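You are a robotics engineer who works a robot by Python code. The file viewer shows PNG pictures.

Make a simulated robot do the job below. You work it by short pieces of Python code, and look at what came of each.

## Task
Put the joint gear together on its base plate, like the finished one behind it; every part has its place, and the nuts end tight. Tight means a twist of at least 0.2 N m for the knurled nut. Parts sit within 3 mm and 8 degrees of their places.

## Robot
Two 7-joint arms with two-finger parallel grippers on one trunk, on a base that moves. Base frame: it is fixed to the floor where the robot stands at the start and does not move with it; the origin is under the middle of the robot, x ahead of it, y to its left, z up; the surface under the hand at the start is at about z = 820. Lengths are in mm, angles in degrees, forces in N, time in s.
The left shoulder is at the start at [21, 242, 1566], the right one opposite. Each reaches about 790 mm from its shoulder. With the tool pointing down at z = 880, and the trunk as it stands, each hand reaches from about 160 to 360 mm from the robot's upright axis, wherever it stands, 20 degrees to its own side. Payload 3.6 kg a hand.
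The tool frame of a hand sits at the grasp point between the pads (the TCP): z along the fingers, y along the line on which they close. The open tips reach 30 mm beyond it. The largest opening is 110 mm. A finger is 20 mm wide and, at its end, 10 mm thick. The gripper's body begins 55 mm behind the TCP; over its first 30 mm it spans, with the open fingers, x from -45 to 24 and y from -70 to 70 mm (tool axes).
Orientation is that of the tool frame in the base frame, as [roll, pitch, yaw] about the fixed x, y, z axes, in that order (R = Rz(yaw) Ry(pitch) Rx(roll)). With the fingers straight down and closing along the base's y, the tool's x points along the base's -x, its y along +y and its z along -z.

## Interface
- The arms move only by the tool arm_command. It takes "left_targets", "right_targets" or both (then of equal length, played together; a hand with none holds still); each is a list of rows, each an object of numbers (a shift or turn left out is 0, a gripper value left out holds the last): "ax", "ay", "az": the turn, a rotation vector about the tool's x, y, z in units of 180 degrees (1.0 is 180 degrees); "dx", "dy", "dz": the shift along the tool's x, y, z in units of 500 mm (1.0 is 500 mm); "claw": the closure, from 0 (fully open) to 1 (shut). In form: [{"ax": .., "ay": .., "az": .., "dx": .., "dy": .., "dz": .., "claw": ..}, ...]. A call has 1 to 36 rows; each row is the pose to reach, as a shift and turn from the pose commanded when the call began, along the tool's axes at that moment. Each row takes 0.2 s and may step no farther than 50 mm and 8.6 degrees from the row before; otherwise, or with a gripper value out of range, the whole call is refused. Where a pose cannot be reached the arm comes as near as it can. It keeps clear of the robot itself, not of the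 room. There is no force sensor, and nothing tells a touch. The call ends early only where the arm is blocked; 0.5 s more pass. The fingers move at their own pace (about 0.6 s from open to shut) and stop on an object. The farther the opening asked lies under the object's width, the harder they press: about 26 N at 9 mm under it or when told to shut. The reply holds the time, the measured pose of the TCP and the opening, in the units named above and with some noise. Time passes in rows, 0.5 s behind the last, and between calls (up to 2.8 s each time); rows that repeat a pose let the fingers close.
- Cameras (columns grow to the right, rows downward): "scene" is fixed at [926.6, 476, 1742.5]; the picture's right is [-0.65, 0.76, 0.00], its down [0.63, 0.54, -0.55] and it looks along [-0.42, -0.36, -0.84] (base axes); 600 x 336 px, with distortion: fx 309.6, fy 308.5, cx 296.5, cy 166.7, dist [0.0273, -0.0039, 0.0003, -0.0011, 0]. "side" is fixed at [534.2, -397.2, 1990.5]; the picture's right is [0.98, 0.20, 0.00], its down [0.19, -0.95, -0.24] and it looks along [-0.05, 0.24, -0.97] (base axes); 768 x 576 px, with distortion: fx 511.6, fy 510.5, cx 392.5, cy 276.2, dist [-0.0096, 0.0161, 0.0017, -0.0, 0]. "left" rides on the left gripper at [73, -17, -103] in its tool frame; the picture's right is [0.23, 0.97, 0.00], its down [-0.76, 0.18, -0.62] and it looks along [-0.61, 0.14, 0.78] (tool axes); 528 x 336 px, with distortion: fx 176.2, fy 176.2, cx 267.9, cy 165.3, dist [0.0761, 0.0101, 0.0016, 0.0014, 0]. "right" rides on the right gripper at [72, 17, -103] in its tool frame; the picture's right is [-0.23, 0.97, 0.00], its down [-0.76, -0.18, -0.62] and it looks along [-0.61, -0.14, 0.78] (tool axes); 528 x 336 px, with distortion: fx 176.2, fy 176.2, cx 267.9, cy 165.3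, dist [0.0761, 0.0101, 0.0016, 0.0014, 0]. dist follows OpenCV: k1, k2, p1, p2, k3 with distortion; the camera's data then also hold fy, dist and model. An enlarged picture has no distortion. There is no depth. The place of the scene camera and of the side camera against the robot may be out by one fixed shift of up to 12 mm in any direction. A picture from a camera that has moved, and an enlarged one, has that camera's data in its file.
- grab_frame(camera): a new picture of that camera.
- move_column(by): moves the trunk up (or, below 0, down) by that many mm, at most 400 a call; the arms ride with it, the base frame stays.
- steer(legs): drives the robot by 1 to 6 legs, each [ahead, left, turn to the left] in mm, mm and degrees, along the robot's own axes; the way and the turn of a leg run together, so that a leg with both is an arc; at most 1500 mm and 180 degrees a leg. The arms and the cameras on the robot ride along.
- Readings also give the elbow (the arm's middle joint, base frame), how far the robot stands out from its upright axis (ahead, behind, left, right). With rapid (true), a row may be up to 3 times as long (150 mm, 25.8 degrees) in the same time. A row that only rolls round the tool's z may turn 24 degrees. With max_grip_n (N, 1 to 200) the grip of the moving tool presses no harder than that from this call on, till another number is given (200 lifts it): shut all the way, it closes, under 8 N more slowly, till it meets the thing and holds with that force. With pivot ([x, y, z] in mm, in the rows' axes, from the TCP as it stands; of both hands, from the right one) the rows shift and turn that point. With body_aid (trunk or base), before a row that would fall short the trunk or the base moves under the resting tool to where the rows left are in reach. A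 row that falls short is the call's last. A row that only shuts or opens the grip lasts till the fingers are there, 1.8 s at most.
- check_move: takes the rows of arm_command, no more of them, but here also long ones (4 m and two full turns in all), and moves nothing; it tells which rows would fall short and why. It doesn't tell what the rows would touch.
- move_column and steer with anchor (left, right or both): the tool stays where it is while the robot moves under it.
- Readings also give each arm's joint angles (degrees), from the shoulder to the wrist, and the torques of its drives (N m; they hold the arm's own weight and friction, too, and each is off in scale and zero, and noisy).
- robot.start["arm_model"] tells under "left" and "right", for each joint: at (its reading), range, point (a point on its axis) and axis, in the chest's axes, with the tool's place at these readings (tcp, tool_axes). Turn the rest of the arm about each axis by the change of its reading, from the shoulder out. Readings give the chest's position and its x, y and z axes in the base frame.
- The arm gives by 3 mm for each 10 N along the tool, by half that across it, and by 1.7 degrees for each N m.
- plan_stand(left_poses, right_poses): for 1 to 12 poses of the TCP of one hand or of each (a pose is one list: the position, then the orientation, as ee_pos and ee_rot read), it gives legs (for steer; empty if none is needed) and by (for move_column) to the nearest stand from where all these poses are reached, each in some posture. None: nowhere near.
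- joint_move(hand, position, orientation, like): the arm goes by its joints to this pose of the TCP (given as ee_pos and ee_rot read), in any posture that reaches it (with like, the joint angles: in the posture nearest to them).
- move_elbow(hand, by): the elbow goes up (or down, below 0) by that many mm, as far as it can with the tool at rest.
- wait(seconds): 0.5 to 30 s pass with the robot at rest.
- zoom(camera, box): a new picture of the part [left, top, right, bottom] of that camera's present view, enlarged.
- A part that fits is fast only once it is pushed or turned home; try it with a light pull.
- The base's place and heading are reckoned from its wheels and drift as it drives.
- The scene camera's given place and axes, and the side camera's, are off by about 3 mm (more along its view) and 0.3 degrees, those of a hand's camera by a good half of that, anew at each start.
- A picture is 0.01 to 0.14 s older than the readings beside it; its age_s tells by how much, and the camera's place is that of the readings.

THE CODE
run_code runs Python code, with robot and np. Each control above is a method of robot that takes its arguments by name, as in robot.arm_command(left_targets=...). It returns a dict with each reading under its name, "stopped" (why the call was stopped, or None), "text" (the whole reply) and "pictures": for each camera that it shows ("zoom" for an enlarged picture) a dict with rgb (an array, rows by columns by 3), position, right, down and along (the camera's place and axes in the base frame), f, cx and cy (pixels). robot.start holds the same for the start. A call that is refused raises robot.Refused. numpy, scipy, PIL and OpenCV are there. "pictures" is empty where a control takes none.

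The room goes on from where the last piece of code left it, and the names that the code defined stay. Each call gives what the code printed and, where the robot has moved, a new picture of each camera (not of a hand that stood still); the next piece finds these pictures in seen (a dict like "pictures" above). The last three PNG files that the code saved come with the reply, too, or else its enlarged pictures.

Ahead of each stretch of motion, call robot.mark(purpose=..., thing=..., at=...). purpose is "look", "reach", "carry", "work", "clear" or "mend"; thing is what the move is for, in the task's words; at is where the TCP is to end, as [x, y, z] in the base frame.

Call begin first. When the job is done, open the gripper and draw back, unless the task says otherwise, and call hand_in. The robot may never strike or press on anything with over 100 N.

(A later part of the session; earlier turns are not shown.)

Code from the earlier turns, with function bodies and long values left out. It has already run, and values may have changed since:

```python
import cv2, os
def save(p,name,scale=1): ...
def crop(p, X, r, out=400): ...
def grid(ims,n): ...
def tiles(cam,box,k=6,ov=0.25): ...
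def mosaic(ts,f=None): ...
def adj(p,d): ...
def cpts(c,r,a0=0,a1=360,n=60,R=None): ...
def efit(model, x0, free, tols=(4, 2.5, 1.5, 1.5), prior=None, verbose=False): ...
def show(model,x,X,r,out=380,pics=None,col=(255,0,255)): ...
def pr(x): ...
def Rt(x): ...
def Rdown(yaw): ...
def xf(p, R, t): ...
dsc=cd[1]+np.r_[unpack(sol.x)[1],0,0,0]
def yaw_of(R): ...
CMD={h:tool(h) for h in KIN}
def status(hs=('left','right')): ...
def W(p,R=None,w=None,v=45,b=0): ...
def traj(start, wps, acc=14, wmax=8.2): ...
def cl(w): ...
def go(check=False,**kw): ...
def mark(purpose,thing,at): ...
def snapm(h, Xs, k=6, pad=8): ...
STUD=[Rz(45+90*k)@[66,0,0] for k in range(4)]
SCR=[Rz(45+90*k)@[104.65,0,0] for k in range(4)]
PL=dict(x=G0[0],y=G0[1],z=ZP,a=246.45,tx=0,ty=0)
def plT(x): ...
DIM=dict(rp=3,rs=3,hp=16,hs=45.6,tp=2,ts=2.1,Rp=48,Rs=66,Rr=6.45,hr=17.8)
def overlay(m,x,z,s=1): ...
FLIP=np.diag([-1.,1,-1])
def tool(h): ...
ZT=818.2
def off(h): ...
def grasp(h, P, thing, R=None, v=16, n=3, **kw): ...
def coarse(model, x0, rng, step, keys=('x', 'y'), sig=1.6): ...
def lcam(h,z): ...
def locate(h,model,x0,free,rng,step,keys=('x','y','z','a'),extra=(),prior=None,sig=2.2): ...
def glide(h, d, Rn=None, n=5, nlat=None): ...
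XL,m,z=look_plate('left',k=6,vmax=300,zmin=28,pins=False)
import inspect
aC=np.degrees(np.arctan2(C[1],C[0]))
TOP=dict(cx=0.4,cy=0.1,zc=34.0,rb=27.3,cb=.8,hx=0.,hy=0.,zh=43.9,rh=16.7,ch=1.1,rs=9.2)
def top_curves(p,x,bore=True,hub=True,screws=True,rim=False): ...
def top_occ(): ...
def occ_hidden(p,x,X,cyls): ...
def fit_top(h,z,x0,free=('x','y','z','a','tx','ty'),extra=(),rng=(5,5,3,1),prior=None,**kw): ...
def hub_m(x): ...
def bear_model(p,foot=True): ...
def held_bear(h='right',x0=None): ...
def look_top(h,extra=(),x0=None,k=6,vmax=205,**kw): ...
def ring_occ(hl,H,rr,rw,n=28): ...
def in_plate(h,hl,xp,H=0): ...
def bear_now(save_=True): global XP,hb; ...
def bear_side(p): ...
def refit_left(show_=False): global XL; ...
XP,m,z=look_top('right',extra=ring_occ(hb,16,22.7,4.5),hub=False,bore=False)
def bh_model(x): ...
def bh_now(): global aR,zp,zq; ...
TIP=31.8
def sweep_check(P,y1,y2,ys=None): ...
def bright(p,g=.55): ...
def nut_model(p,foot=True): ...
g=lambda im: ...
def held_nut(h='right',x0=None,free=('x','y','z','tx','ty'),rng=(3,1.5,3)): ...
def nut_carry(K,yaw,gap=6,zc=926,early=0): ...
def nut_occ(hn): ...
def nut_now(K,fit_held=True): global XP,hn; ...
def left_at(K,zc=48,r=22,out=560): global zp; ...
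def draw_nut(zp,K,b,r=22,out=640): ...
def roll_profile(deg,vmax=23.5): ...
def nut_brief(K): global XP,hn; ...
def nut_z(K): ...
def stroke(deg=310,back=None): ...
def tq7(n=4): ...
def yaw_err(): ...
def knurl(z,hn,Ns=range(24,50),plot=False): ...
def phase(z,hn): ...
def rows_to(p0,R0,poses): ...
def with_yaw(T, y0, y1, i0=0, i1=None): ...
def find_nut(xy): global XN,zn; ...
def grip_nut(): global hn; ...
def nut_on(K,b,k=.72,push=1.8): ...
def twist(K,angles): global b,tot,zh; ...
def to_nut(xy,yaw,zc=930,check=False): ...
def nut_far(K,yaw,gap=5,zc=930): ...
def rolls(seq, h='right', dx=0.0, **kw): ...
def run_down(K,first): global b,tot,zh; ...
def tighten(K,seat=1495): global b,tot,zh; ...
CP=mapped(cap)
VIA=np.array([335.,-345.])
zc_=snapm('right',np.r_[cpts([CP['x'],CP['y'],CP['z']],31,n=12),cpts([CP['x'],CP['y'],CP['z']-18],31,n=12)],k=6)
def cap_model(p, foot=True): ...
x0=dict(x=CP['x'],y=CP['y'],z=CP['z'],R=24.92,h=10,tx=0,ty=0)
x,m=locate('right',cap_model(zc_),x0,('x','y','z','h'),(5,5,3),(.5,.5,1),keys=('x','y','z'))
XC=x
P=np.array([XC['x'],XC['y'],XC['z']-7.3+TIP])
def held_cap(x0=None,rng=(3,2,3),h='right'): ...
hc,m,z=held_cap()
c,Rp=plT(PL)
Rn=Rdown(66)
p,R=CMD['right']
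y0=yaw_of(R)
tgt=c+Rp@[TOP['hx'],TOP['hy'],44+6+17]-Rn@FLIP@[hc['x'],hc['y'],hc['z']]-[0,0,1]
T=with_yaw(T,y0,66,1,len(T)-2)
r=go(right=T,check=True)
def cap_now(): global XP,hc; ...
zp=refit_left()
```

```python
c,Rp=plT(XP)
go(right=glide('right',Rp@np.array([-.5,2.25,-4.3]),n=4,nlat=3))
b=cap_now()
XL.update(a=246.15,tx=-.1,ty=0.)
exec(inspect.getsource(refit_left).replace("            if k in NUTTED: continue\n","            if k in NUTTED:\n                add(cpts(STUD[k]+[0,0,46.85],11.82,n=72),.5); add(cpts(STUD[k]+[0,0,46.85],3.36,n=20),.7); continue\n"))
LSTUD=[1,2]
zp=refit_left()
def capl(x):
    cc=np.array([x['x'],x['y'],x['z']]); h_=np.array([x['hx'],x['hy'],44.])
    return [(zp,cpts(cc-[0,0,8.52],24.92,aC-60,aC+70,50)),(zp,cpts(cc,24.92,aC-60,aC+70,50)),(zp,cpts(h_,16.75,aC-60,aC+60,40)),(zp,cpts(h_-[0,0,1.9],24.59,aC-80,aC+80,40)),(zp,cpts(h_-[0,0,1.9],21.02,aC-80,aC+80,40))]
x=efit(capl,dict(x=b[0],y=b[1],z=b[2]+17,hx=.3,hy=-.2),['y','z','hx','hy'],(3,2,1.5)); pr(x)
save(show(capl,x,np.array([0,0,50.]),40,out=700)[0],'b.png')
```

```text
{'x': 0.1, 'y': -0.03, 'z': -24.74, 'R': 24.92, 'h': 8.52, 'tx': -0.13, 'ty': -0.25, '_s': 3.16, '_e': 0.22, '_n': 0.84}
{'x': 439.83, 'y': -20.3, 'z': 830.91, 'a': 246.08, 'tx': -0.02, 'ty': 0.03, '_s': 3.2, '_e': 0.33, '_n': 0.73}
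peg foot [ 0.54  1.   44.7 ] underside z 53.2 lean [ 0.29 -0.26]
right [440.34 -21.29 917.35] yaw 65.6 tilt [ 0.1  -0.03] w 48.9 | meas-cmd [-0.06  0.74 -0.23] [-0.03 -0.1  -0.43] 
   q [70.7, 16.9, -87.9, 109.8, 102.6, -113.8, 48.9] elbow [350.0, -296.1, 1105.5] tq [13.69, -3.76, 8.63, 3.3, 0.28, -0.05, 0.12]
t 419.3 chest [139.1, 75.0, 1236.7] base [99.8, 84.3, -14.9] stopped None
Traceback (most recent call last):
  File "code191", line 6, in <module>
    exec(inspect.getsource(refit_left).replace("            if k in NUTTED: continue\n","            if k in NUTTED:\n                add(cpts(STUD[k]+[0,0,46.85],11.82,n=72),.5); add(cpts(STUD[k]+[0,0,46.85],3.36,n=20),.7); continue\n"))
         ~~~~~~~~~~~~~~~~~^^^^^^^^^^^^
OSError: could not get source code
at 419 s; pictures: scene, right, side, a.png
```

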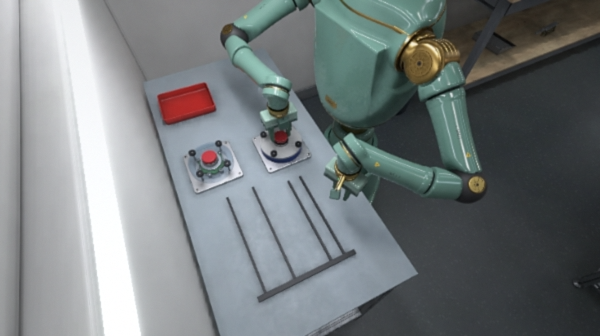

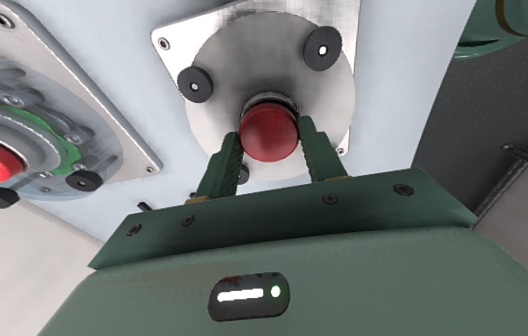

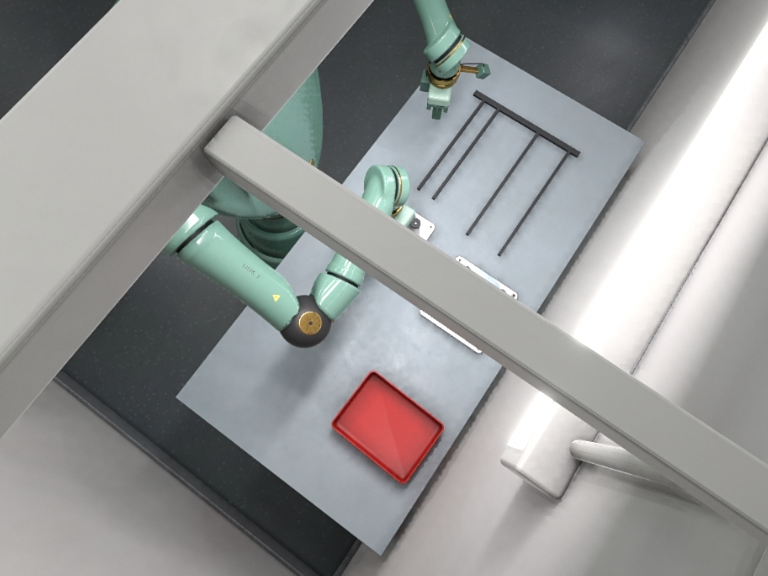

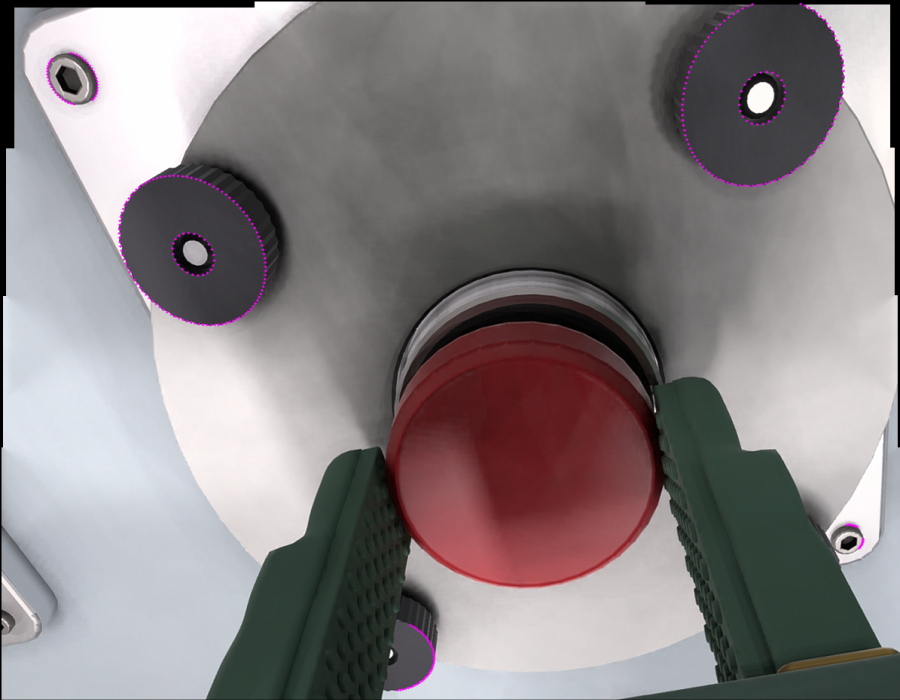

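```python
def refit_left(show_=False):
    global XL
    c,Rp=plT(XL); z=snapm('left',[c+Rp@q for q in np.r_[cpts([0,0,0],80,n=16),cpts([0,0,58],80,n=16),np.array(SCR)*1.06]],k=6)
    def m(x):
        c,R=plT(x); out=[]
        def add(P,w=1): out.append((z,c+P@R.T,0,np.full(len(P),w)))
        for k in (1,2):
            q=SCR[k]*DIM['Rb']/104.65; d=R.T@(z['position']-c)-q; a=np.degrees(np.arctan2(d[1],d[0]))
            add(cpts(q+[0,0,.2],DIM['rb'],a-70,a+70,20)); add(cpts(q+[0,0,DIM['hb']],DIM['rb']-.2,a+110,a+250,20))
            add(cpts(STUD[k]+[0,0,46.85],11.82,n=72),.5); add(cpts(STUD[k]+[0,0,46.85],3.36,n=20),.7)
        return out
    x=coarse(m,XL,(3,3,2),(.5,.5,.5),('x','y','z')); x=efit(m,x,['x','y','z','a','tx','ty'],(3,2,1.5,1.5),prior=dict(tx=.1,ty=.1)); pr(x)
    XL=x; c,Rp=plT(XL); return xf(z,Rp.T,-Rp.T@c)
zp=refit_left()
def capl(x):
    cc=np.array([x['x'],x['y'],x['z']]); h_=np.array([x['hx'],x['hy'],44.])
    return [(zp,cpts(cc-[0,0,8.52],24.92,aC-60,aC+70,50)),(zp,cpts(cc,24.92,aC-60,aC+70,50)),(zp,cpts(h_-[0,0,1.9],24.59,aC-70,aC+70,40)),(zp,cpts(h_-[0,0,1.9],21.02,aC-60,aC+60,40))]
x=efit(capl,dict(x=b[0],y=b[1],z=b[2]+17,hx=.3,hy=-.2),['y','z','hx','hy'],(3,2,1.5)); pr(x)
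save(show(capl,x,np.array([0,0,50.]),40,out=700)[0],'b.png')
```

```text
{'x': 437.74, 'y': -19.18, 'z': 831.24, 'a': 246.11, 'tx': -0.11, 'ty': -0.03, '_s': 3.18, '_e': 0.28, '_n': 0.94}
{'x': 0.54, 'y': 0.73, 'z': 61.74, 'hx': -0.17, 'hy': -0.03, '_e': 0.31, '_n': 0.98}
at 419 s; pictures: b.png
```

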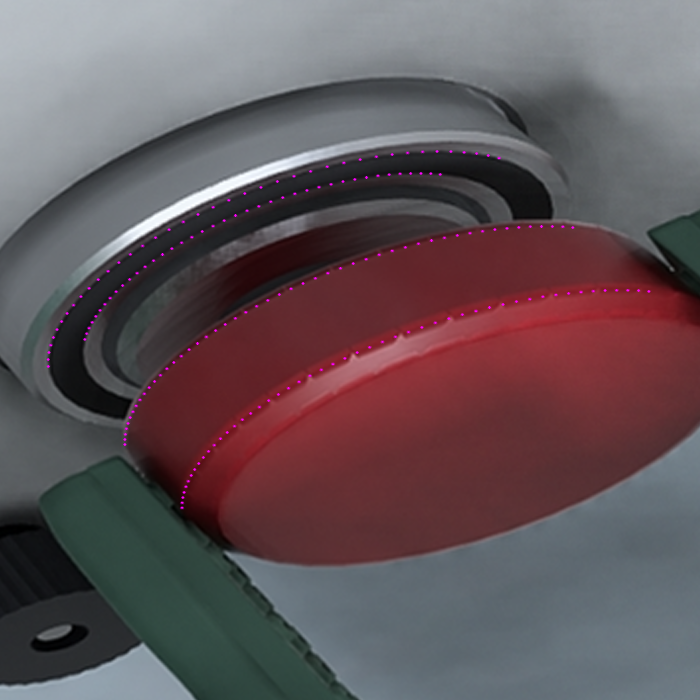

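```python
c,Rp=plT(XP); p,R=CMD['right']
mark('carry','red cap',tool('right')[0]+Rp@[-.2,-1.1,-9.2])
go(right=[(p+Rp@np.array(q),R,None) for q in([-.05,-.35,-.1],[-.1,-.6,-.7],[-.1,-.6,-2],[-.1,-.6,-3.6],[-.1,-.6,-4.8])])
b=cap_now()
```

```text
{'x': 0.17, 'y': -0.03, 'z': -24.95, 'R': 24.92, 'h': 8.52, 'tx': 0.17, 'ty': -0.2, '_s': 3.11, '_e': 0.24, '_n': 0.84}
{'x': 439.88, 'y': -20.11, 'z': 830.91, 'a': 246.07, 'tx': -0.04, 'ty': -0.01, '_s': 3.2, '_e': 0.33, '_n': 0.72}
peg foot [ 1.31  0.59 42.37] underside z 50.87 lean [0.33 0.15]
right [439.74 -21.77 915.23] yaw 65.6 tilt [0.08 0.06] w 48.9 | meas-cmd [-0.15 -0.07  2.45] [ 0.06 -0.08 -0.38] 
   q [70.4, 17.2, -88.0, 109.8, 102.2, -113.5, 48.5] elbow [348.1, -290.9, 1104.4] tq [12.28, -2.8, 7.47, 2.46, -0.04, -0.29, 0.14]
t 420.5 chest [138.8, 75.2, 1236.8] base [99.8, 84.3, -14.9] stopped None
at 421 s; pictures: scene, side, a.png
```

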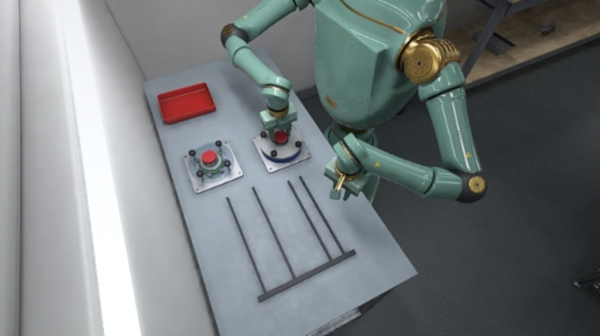

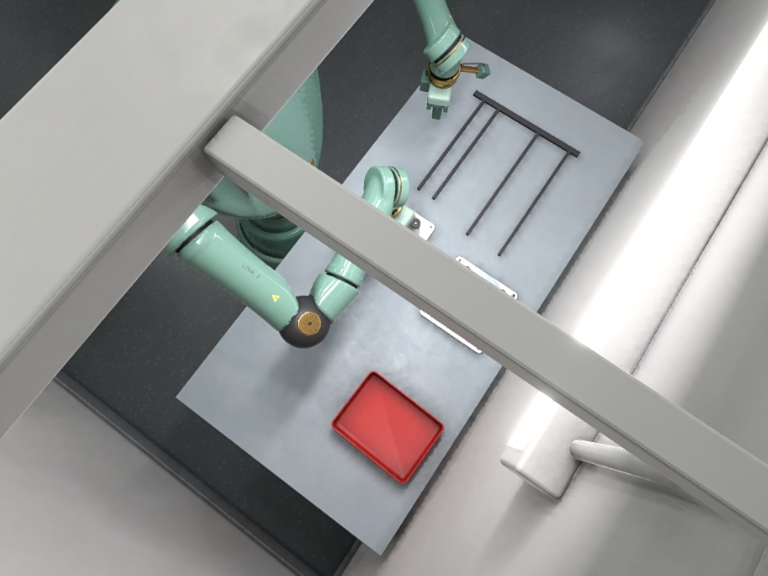

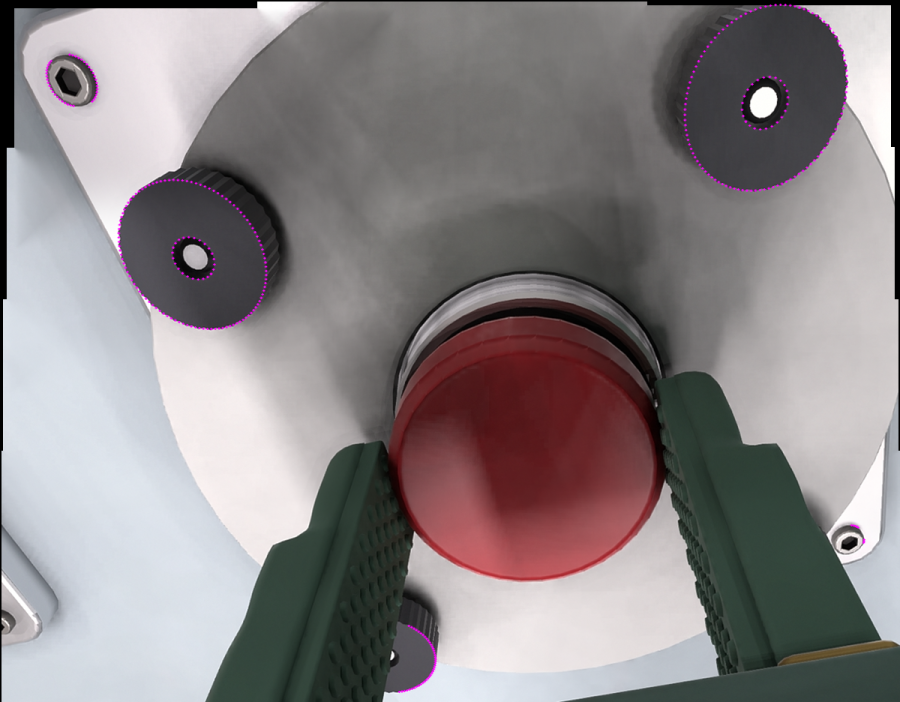

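```python
c,Rp=plT(XP); p,R=CMD['right']
go(right=[(p+Rp@np.array(q),R,None) for q in([-.5,-.35,.3],[-1.0,-.7,.3],[-1.05,-.7,-.5])])
b=cap_now()
```

```text
{'x': 0.17, 'y': -0.05, 'z': -24.96, 'R': 24.92, 'h': 8.52, 'tx': 0.19, 'ty': -0.19, '_s': 3.13, '_e': 0.26, '_n': 0.84}
{'x': 439.74, 'y': -20.91, 'z': 830.61, 'a': 246.12, 'tx': 0.03, 'ty': -0.03, '_s': 3.18, '_e': 0.36, '_n': 0.69}
peg foot [ 1.48  0.24 40.05] underside z 48.55 lean [0.29 0.03]
right [439.1  -22.62 912.62] yaw 65.6 tilt [0.22 0.05] w 48.9 | meas-cmd [-0.57 -2.16  0.35] [ 0.05 -0.22 -0.39] 
   q [70.1, 17.1, -88.1, 109.8, 101.7, -113.4, 48.6] elbow [348.9, -294.6, 1099.4] tq [12.5, -2.64, 7.87, 3.61, 0.27, -0.02, 0.19]
t 421.4 chest [139.3, 75.0, 1236.7] base [99.8, 84.2, -14.9] stopped None
at 421 s; pictures: scene, side, a.png
```

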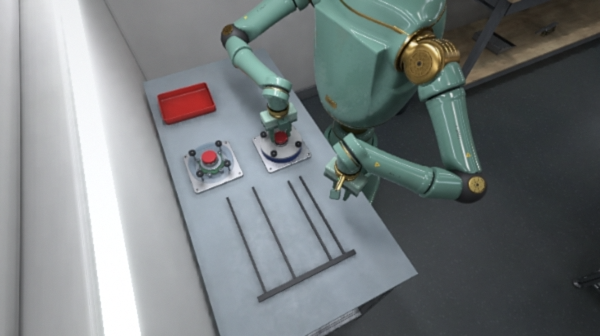

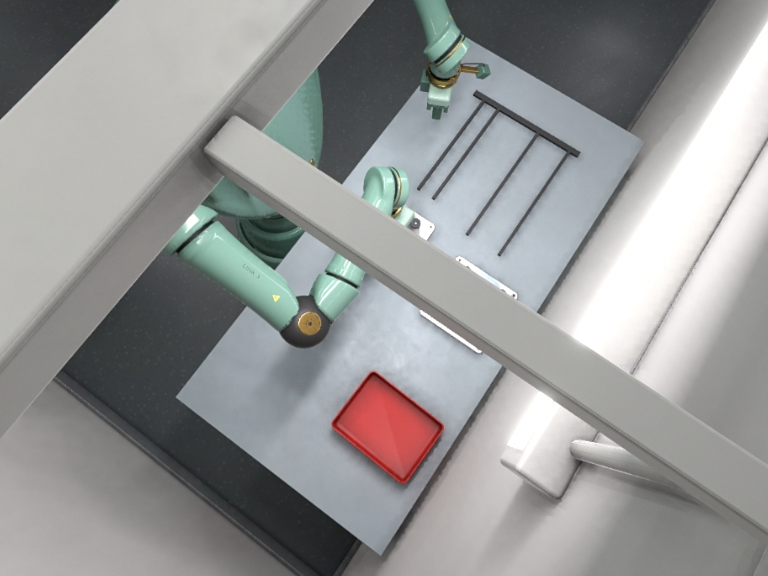

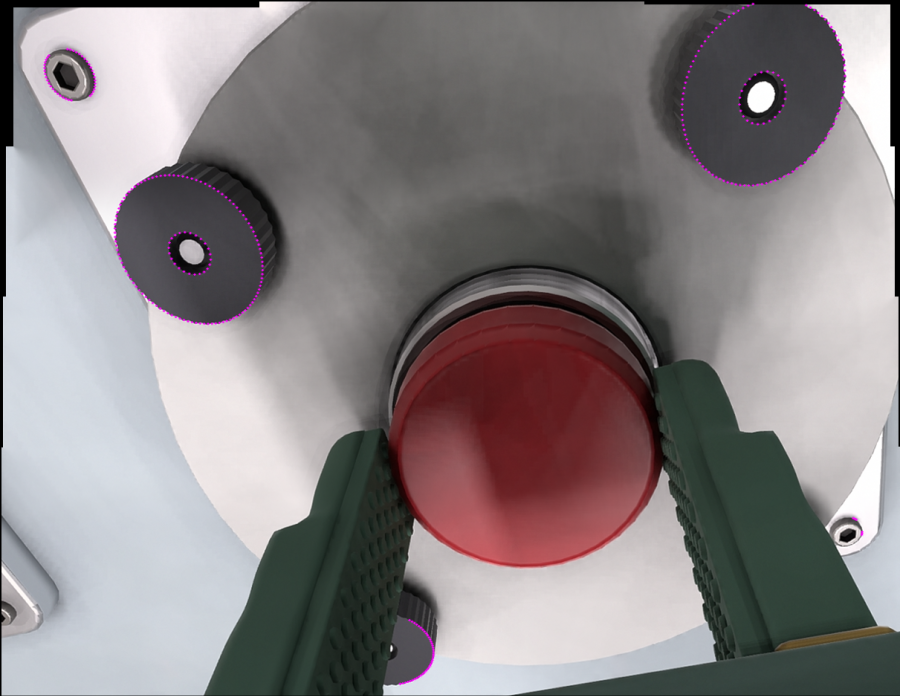

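```python
p,R=CMD['right']
mark('work','red cap',tool('right')[0]+[0,0,-4.5])
go(right=[(p+[0,0,-d],R,None) for d in(1.2,3,5,7,8.7,9.6)])
b=cap_now()
zp=refit_left(); x=efit(capl,dict(x=.4,y=b[1],z=b[2]+17,hx=.3,hy=-.2),['y','z'],(3,2,1.5)); pr(x)
save(grid([crop(zp,np.array([0,0,46.]),38,600),show(capl,x,np.array([0,0,46.]),38,out=600)[0]],2),'b.png')
```

```text
{'x': 0.21, 'y': -0.06, 'z': -25.0, 'R': 24.92, 'h': 8.52, 'tx': 0.17, 'ty': -0.04, '_s': 2.83, '_e': 0.23, '_n': 0.84}
{'x': 439.27, 'y': -20.78, 'z': 831.03, 'a': 246.26, 'tx': 0.0, 'ty': -0.0, '_s': 3.15, '_e': 0.38, '_n': 0.71}
peg foot [ 1.04  0.27 35.96] underside z 44.46 lean [ 0.16 -0.  ]
right [438.85 -22.07 908.99] yaw 65.8 tilt [0.2  0.03] w 48.9 | meas-cmd [-0.82 -1.61  6.32] [ 0.03 -0.2  -0.18] 
   q [69.5, 17.0, -88.2, 109.2, 100.9, -113.0, 47.8] elbow [348.5, -290.7, 1095.9] tq [7.02, -3.33, 2.82, 1.97, 0.54, 0.39, 0.19]
t 422.8 chest [139.3, 73.8, 1237.8] base [99.8, 84.2, -14.9] stopped None
{'x': 438.24, 'y': -21.17, 'z': 830.29, 'a': 246.17, 'tx': -0.11, 'ty': 0.01, '_s': 3.21, '_e': 0.26, '_n': 0.94}
{'x': 0.4, 'y': 0.36, 'z': 52.76, 'hx': 0.3, 'hy': -0.2, '_e': 0.26, '_n': 0.96}
at 423 s; pictures: scene, right, side, a.png, b.png
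```

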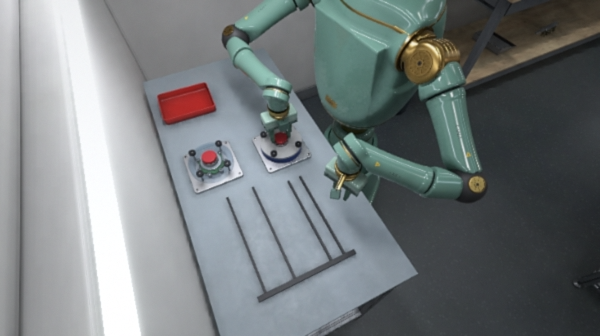

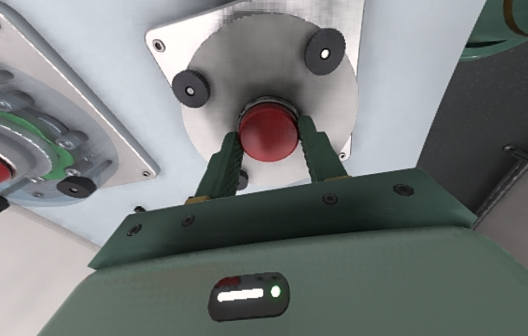

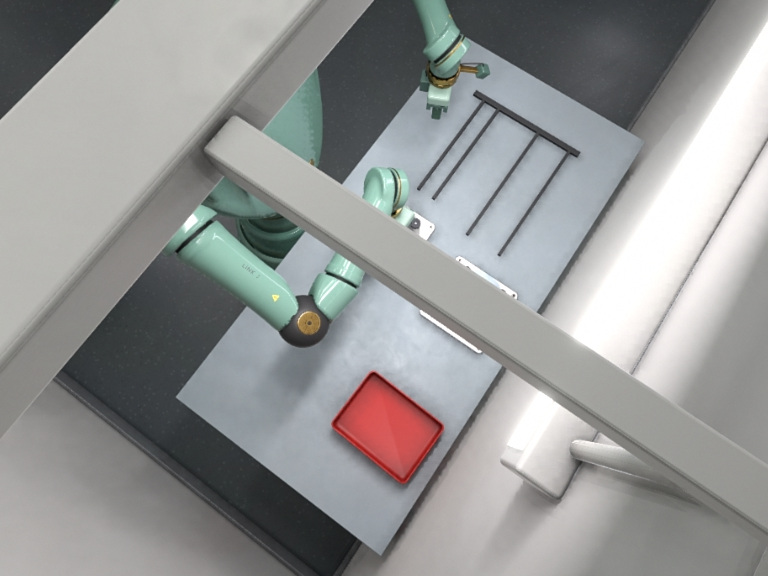

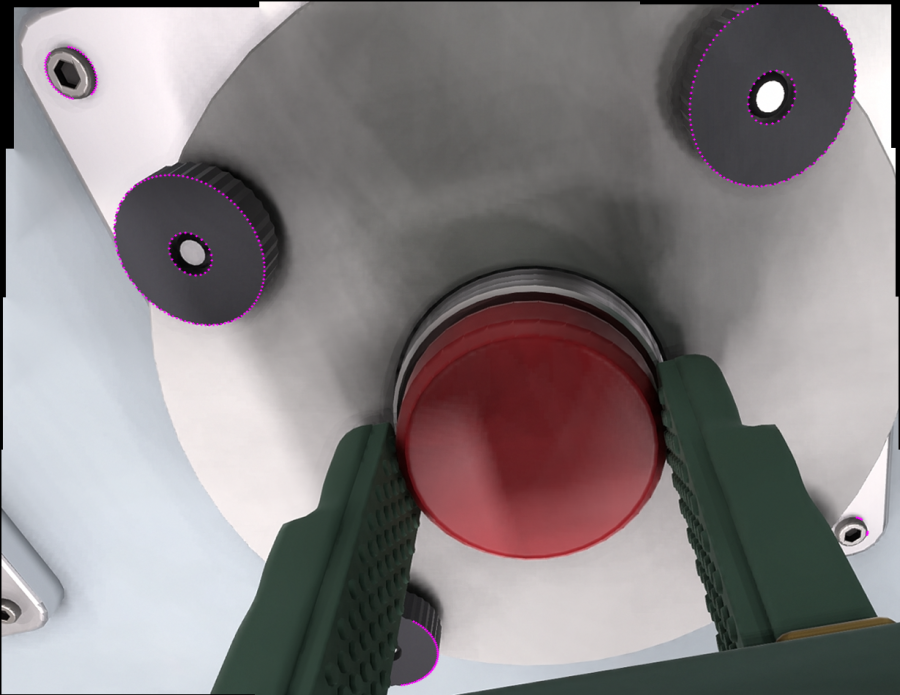

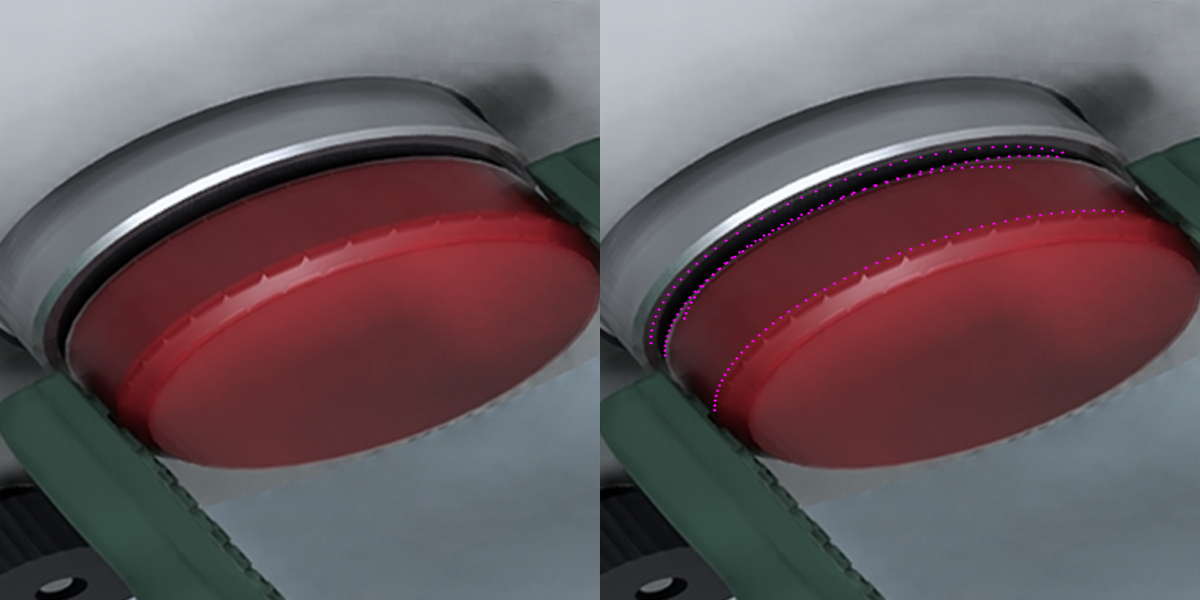

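```python
p,R=CMD['right']
mark('work','red cap',tool('right')[0]+[0,0,1])
go(right=[(p+[0,0,d],R,None) for d in(2.5,5.5,7.6,8.4)])
b=cap_now()
zp=refit_left()
def capl2(x):
    cc=np.array([x['x'],x['y'],x['z']]); h_=np.array([.1,x['hy'],x['zb']])
    return [(zp,cpts(cc-[0,0,8.52],24.92,aC-60,aC+70,50)),(zp,cpts(cc,24.92,aC-60,aC+70,50)),(zp,cpts(h_-[0,0,.84],27,aC-60,aC+60,40),0),(zp,cpts(h_,24.59,aC-70,aC+70,40))]
x0=dict(x=.4,y=b[1],z=b[2]+17,hy=0,zb=42.1)
x=coarse(capl2,x0,(1,2),(.25,.25),('z','zb'),sig=1.2); x=efit(capl2,x,['y','z','hy','zb'],(2,1.5)); pr(x)
save(grid([crop(zp,np.array([0,0,46.]),38,600),show(capl2,x,np.array([0,0,46.]),38,out=600)[0]],2),'b.png')
```

```text
{'x': 0.17, 'y': -0.05, 'z': -24.9, 'R': 24.92, 'h': 8.52, 'tx': 0.06, 'ty': -0.08, '_s': 3.03, '_e': 0.26, '_n': 0.84}
{'x': 440.21, 'y': -20.77, 'z': 830.9, 'a': 246.19, 'tx': -0.01, 'ty': 0.05, '_s': 3.21, '_e': 0.42, '_n': 0.71}
peg foot [-0.03 -0.16 38.96] underside z 47.46 lean [ 0.15 -0.02]
right [439.97 -20.85 911.76] yaw 65.7 tilt [0.05 0.02] w 48.9 | meas-cmd [ 0.29 -0.39  0.69] [ 0.02 -0.05 -0.26] 
   q [70.1, 16.8, -88.3, 109.5, 101.5, -113.1, 48.4] elbow [349.4, -295.8, 1102.4] tq [13.51, -3.05, 8.22, 3.46, 0.25, -0.1, 0.15]
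t 424.1 chest [139.3, 74.7, 1237.4] base [99.8, 84.3, -14.9] stopped None
{'x': 439.02, 'y': -20.11, 'z': 831.61, 'a': 246.24, 'tx': -0.15, 'ty': 0.03, '_s': 3.22, '_e': 0.3, '_n': 0.95}
{'x': 0.4, 'y': -0.07, 'z': 55.09, 'hy': 0.12, 'zb': 41.83, '_s': 2.68, '_e': 0.12, '_n': 1.0}
at 424 s; pictures: scene, side, a.png, b.png
```

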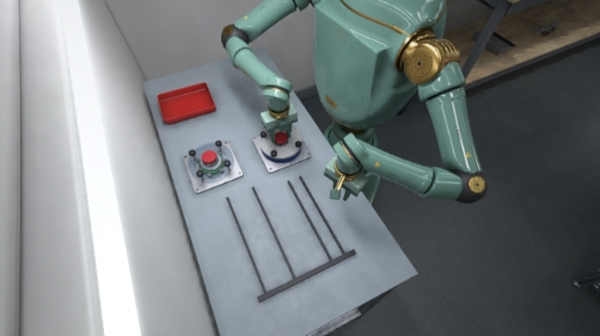

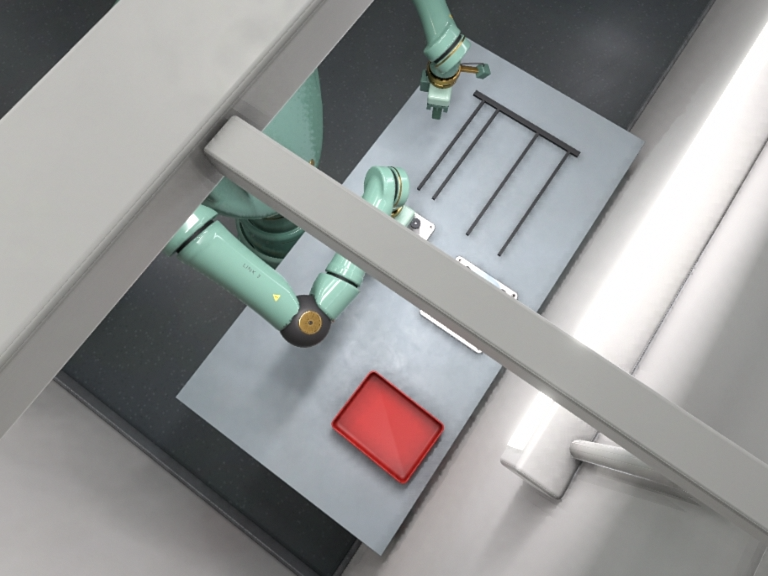

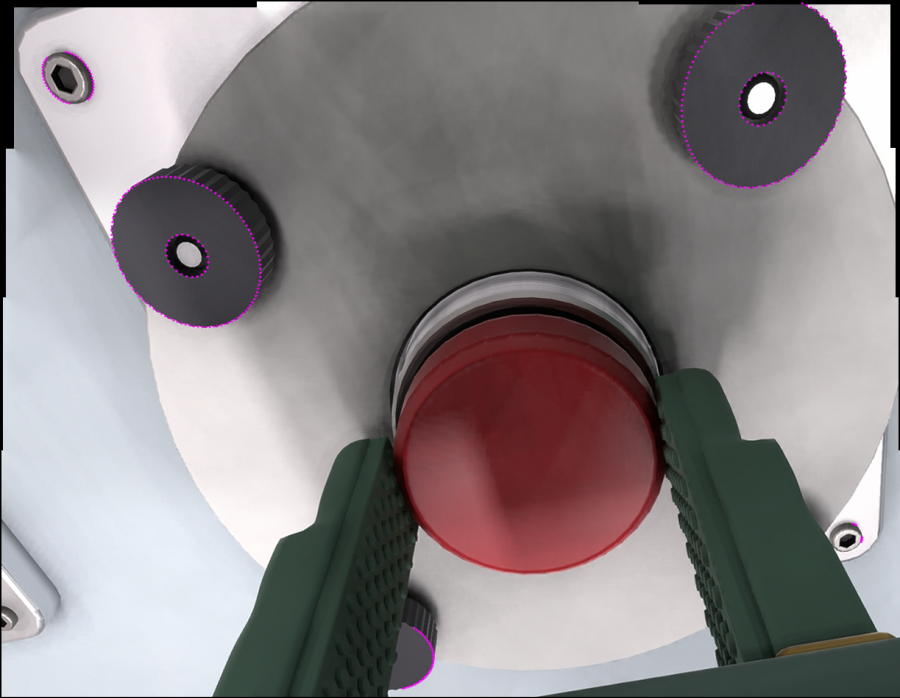

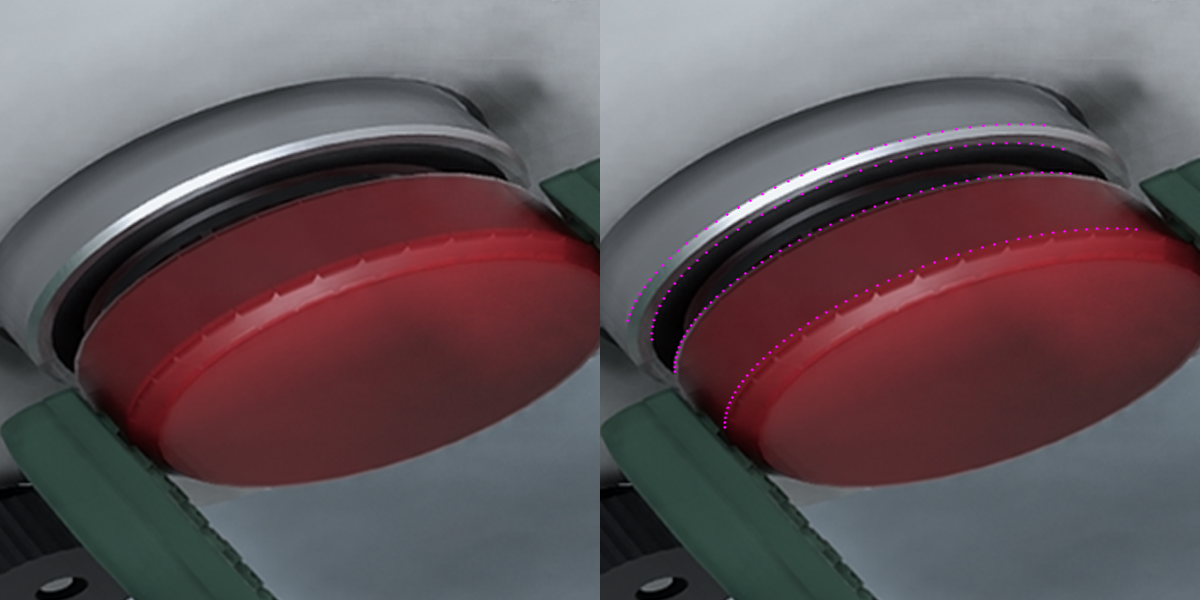

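```python
p,R=CMD['right']
mark('work','red cap',tool('right')[0]+[0,0,-3])
go(right=[(p+[0,0,-d],R,None) for d in(1.2,3.2,5.6,8.2,10.3,11.4)])
b=cap_now()
zp=refit_left(); x0=dict(x=b[0]*.6,y=b[1],z=52.7,hy=0,zb=41.9)
x=coarse(capl2,x0,(1,1),(.25,.25),('z','zb'),sig=1.2); x=efit(capl2,x,['y','z','hy','zb'],(2,1.5)); pr(x)
save(grid([crop(zp,np.array([0,0,46.]),38,600),show(capl2,x,np.array([0,0,46.]),38,out=600)[0]],2),'b.png')
```

```text
{'x': 0.22, 'y': -0.04, 'z': -24.88, 'R': 24.92, 'h': 8.52, 'tx': 0.12, 'ty': 0.03, '_s': 2.79, '_e': 0.21, '_n': 0.84}
{'x': 440.06, 'y': -21.46, 'z': 830.59, 'a': 246.15, 'tx': -0.04, 'ty': -0.04, '_s': 3.21, '_e': 0.33, '_n': 0.67}
peg foot [ 0.1  -0.27 35.95] underside z 44.45 lean [ 0.19 -0.05]
right [439.44 -21.67 908.42] yaw 65.7 tilt [0.29 0.09] w 48.9 | meas-cmd [-0.24 -1.22  8.75] [ 0.09 -0.29 -0.31] 
   q [69.6, 16.9, -88.4, 109.1, 100.8, -112.7, 47.8] elbow [350.0, -295.5, 1098.2] tq [5.77, -1.54, 2.08, 0.38, -0.1, 0.18, 0.08]
t 425.4 chest [137.2, 75.1, 1237.8] base [99.8, 84.2, -14.9] stopped None
{'x': 438.91, 'y': -19.0, 'z': 830.76, 'a': 246.08, 'tx': -0.16, 'ty': 0.04, '_s': 3.14, '_e': 0.29, '_n': 0.94}
{'x': 0.06, 'y': -0.13, 'z': 52.4, 'hy': 0.18, 'zb': 41.84, '_s': 2.75, '_e': 0.11, '_n': 0.99}
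at 425 s; pictures: scene, right, side, a.png, b.png
```

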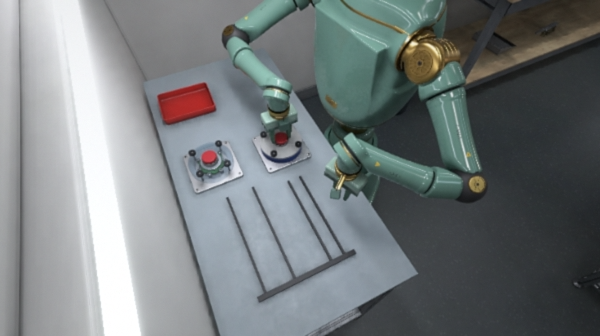

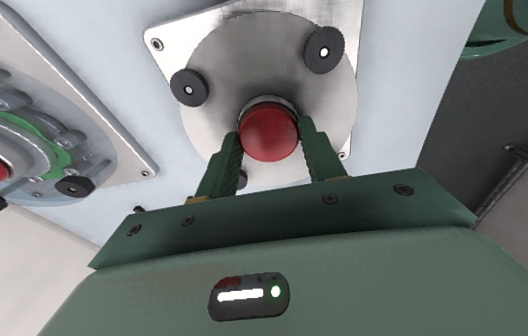

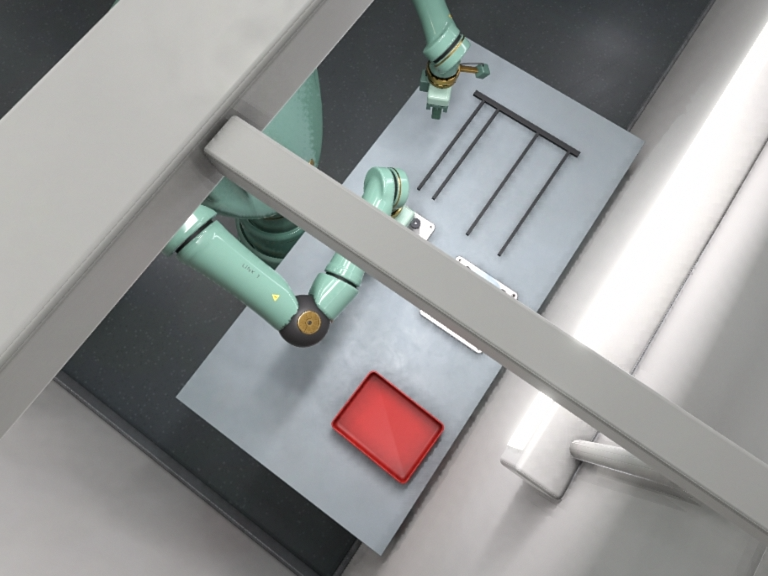

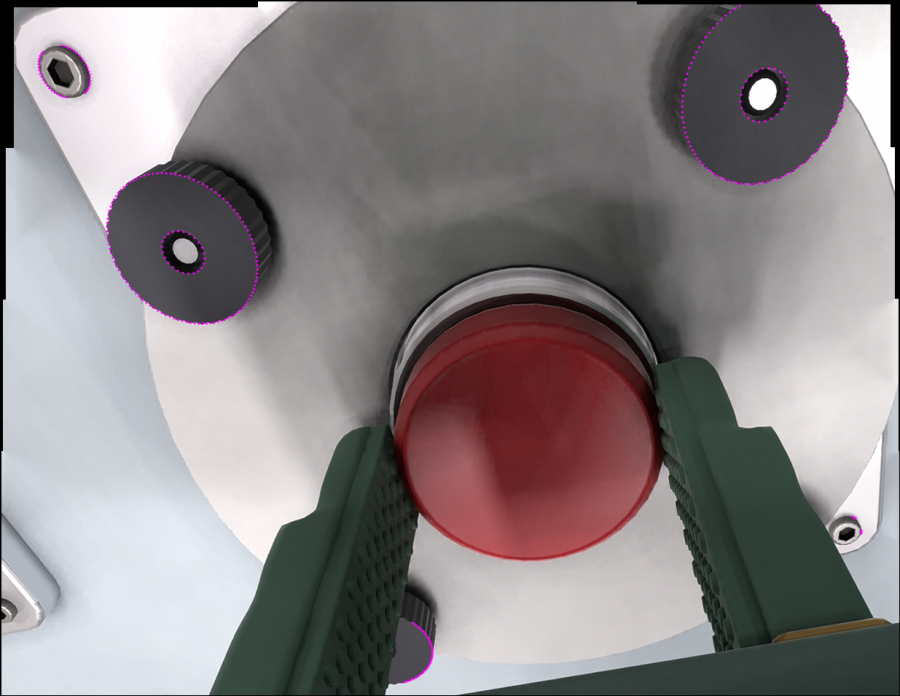

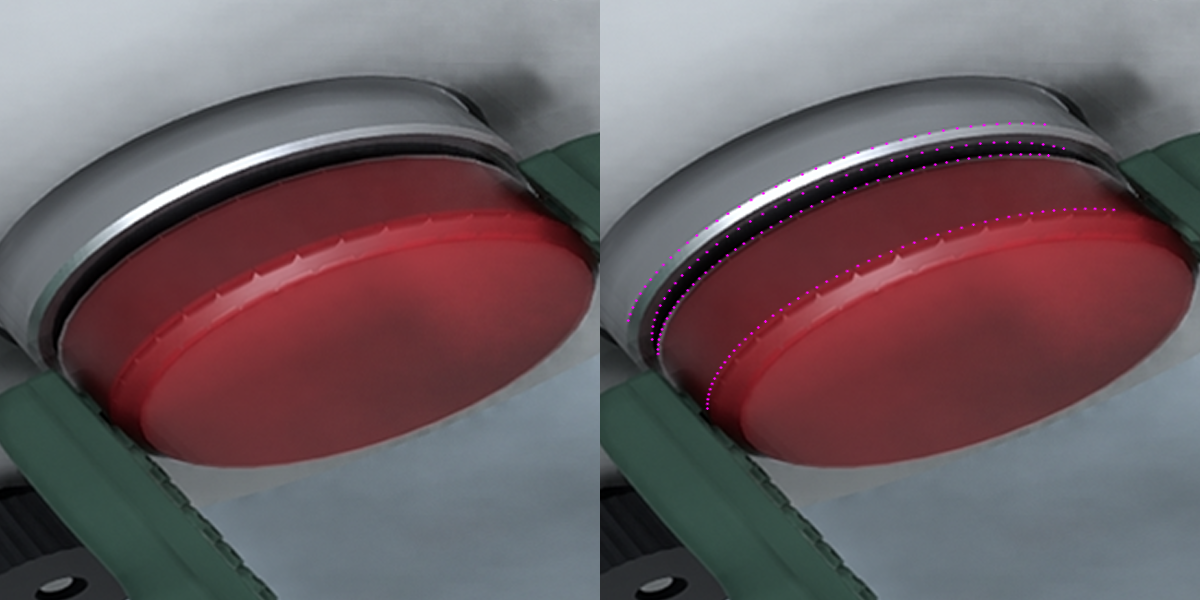

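```python
p,R=CMD['right']; p1=p+[0,0,7.6]; E=np.array([405.,-190,1000])
T=[(p+[0,0,3.5],R,None),(p+[0,0,6.8],R,None),(p1,R,cl(72)),(p1,R,cl(72))]+traj((p1,R),[W(p1+[0,0,60],R,b=35),W(E,R,v=35)],acc=10)
r=go(right=T,check=True); assert 'every row' in r['text']
mark('clear','red cap',E); go(right=T); status()
zp=refit_left(); x0=dict(x=.1,y=0,z=52.5,hy=0,zb=41.9)
x=efit(capl2,x0,['y','z','hy','zb'],(2,1.5)); pr(x)
save(cv2.rotate(zp['rgb'],cv2.ROTATE_180),'a.png',1000/zp['rgb'].shape[1])
zs=adj(mosaic(tiles('scene',[175,112,322,200])),dsc); save(zs['rgb'],'b.png',1300/zs['rgb'].shape[1])
```

```text
14 rows: every row is in reach
left [501.11 280.26 938.44] yaw -179.1 tilt [-0.05 -0.25] w 25.8 | meas-cmd [ 1.11  0.26 -1.56] [-0.25  0.05 -0.06] 
   q [26.2, 58.5, -32.0, 131.3, 108.6, -129.2, -65.5] elbow [363.3, 531.1, 1078.3] tq [9.71, 7.01, 4.01, 4.02, -0.07, 0.17, 0.19]
right [ 404.45 -191.96 1000.63] yaw 65.8 tilt [-0.13  0.03] w 71.6 | meas-cmd [-0.55 -1.96  0.63] [ 0.03  0.13 -0.17] 
   q [78.3, 50.1, -79.2, 128.7, 118.3, -116.4, 35.5] elbow [244.8, -432.9, 1172.1] tq [11.06, -0.68, 7.89, 1.86, 0.12, -0.03, 0.17]
t 428.9 chest [139.2, 74.8, 1236.5] base [99.8, 84.3, -14.9] stopped None
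{'x': 438.96, 'y': -20.43, 'z': 831.24, 'a': 246.14, 'tx': -0.19, 'ty': 0.02, '_s': 3.26, '_e': 0.24, '_n': 0.97}
{'x': 0.1, 'y': -0.18, 'z': 52.46, 'hy': 0.13, 'zb': 41.92, '_e': 0.11, '_n': 0.98}
at 429 s; pictures: scene, right, side, a.png, b.png
```

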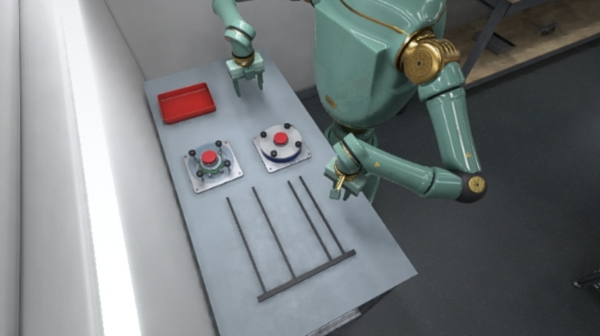

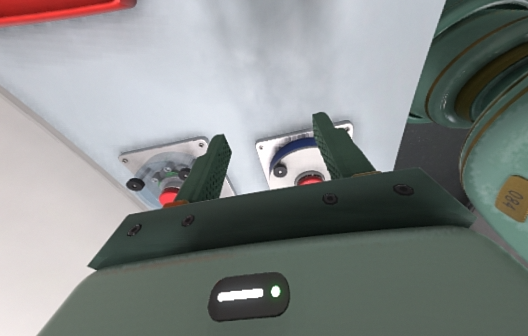

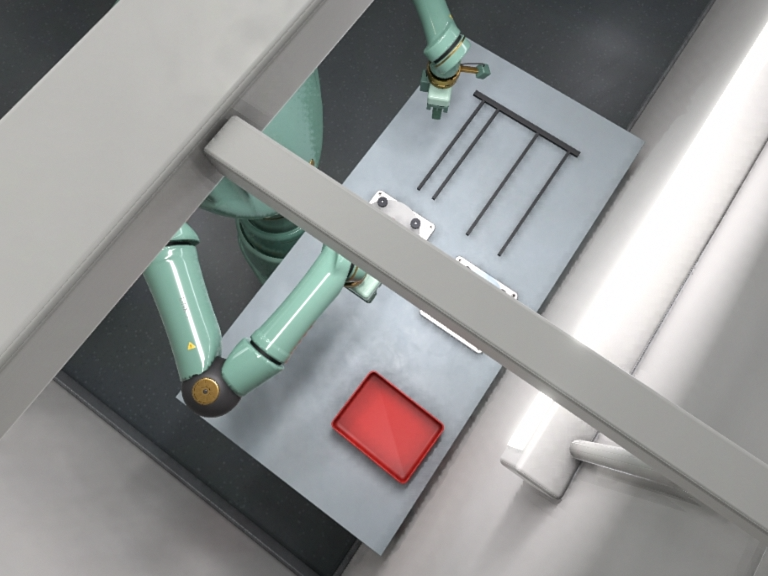

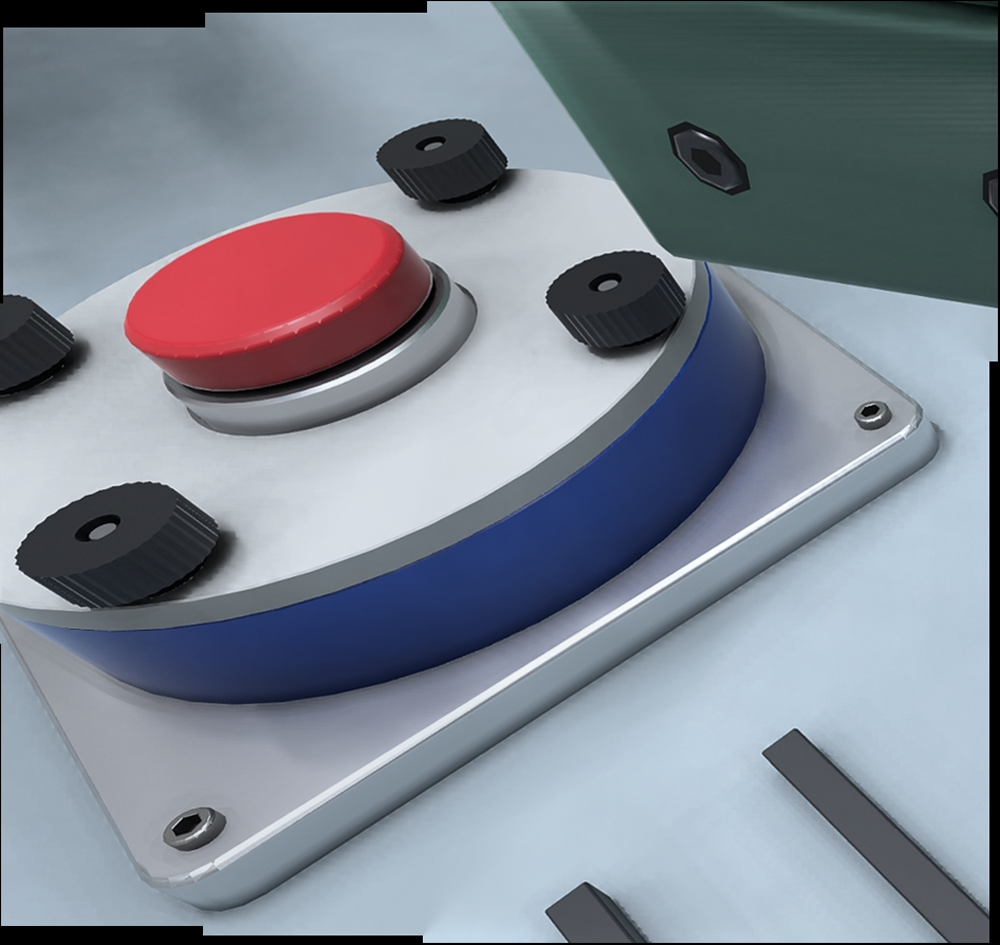

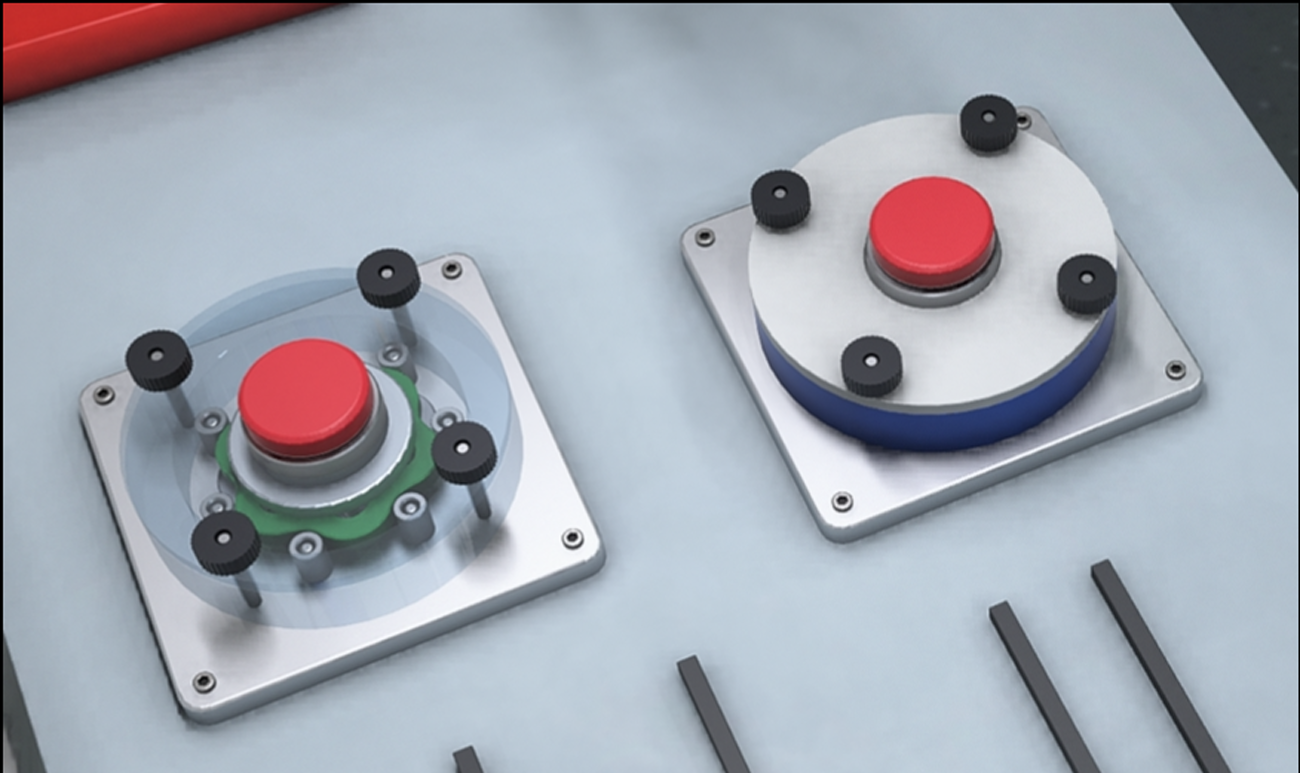

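```python
a=robot.start['pictures']; s1=robot.grab_frame(camera='scene')['pictures']['scene']; s2=robot.grab_frame(camera='side')['pictures']['side']
f=lambda im,b,s:cv2.resize(np.ascontiguousarray(im[b[1]:b[3],b[0]:b[2]]).astype(np.uint8),None,fx=s,fy=s,interpolation=cv2.INTER_CUBIC)
save(grid([f(a['scene']['rgb'],(130,35,430,336),2.2),f(s1['rgb'],(130,35,430,336),2.2)],2),'a.png')
save(grid([f(a['side']['rgb'],(160,20,660,570),1.3),f(s2['rgb'],(160,20,660,570),1.3)],2),'b.png')
def shift(p,q,b):
    g_=lambda x:np.asarray(x['rgb'],np.float32).mean(-1)[b[1]:b[3],b[0]:b[2]]
    A,B=g_(p),g_(q); return np.round(cv2.phaseCorrelate(A,B,cv2.createHanningWindow(A.shape[::-1],cv2.CV_32F))[0],2)
print('px shift: tray',shift(a['side'],s2,(325,365,450,490)),'finished gear',shift(a['scene'],s1,(178,136,248,198)),'rack bar',shift(a['scene'],s1,(250,262,330,310)))
```

```text
px shift: tray [0.49 0.48] finished gear [ 0.03 -0.01] rack bar [-0.16  0.91]
at 429 s; pictures: a.png, b.png
```

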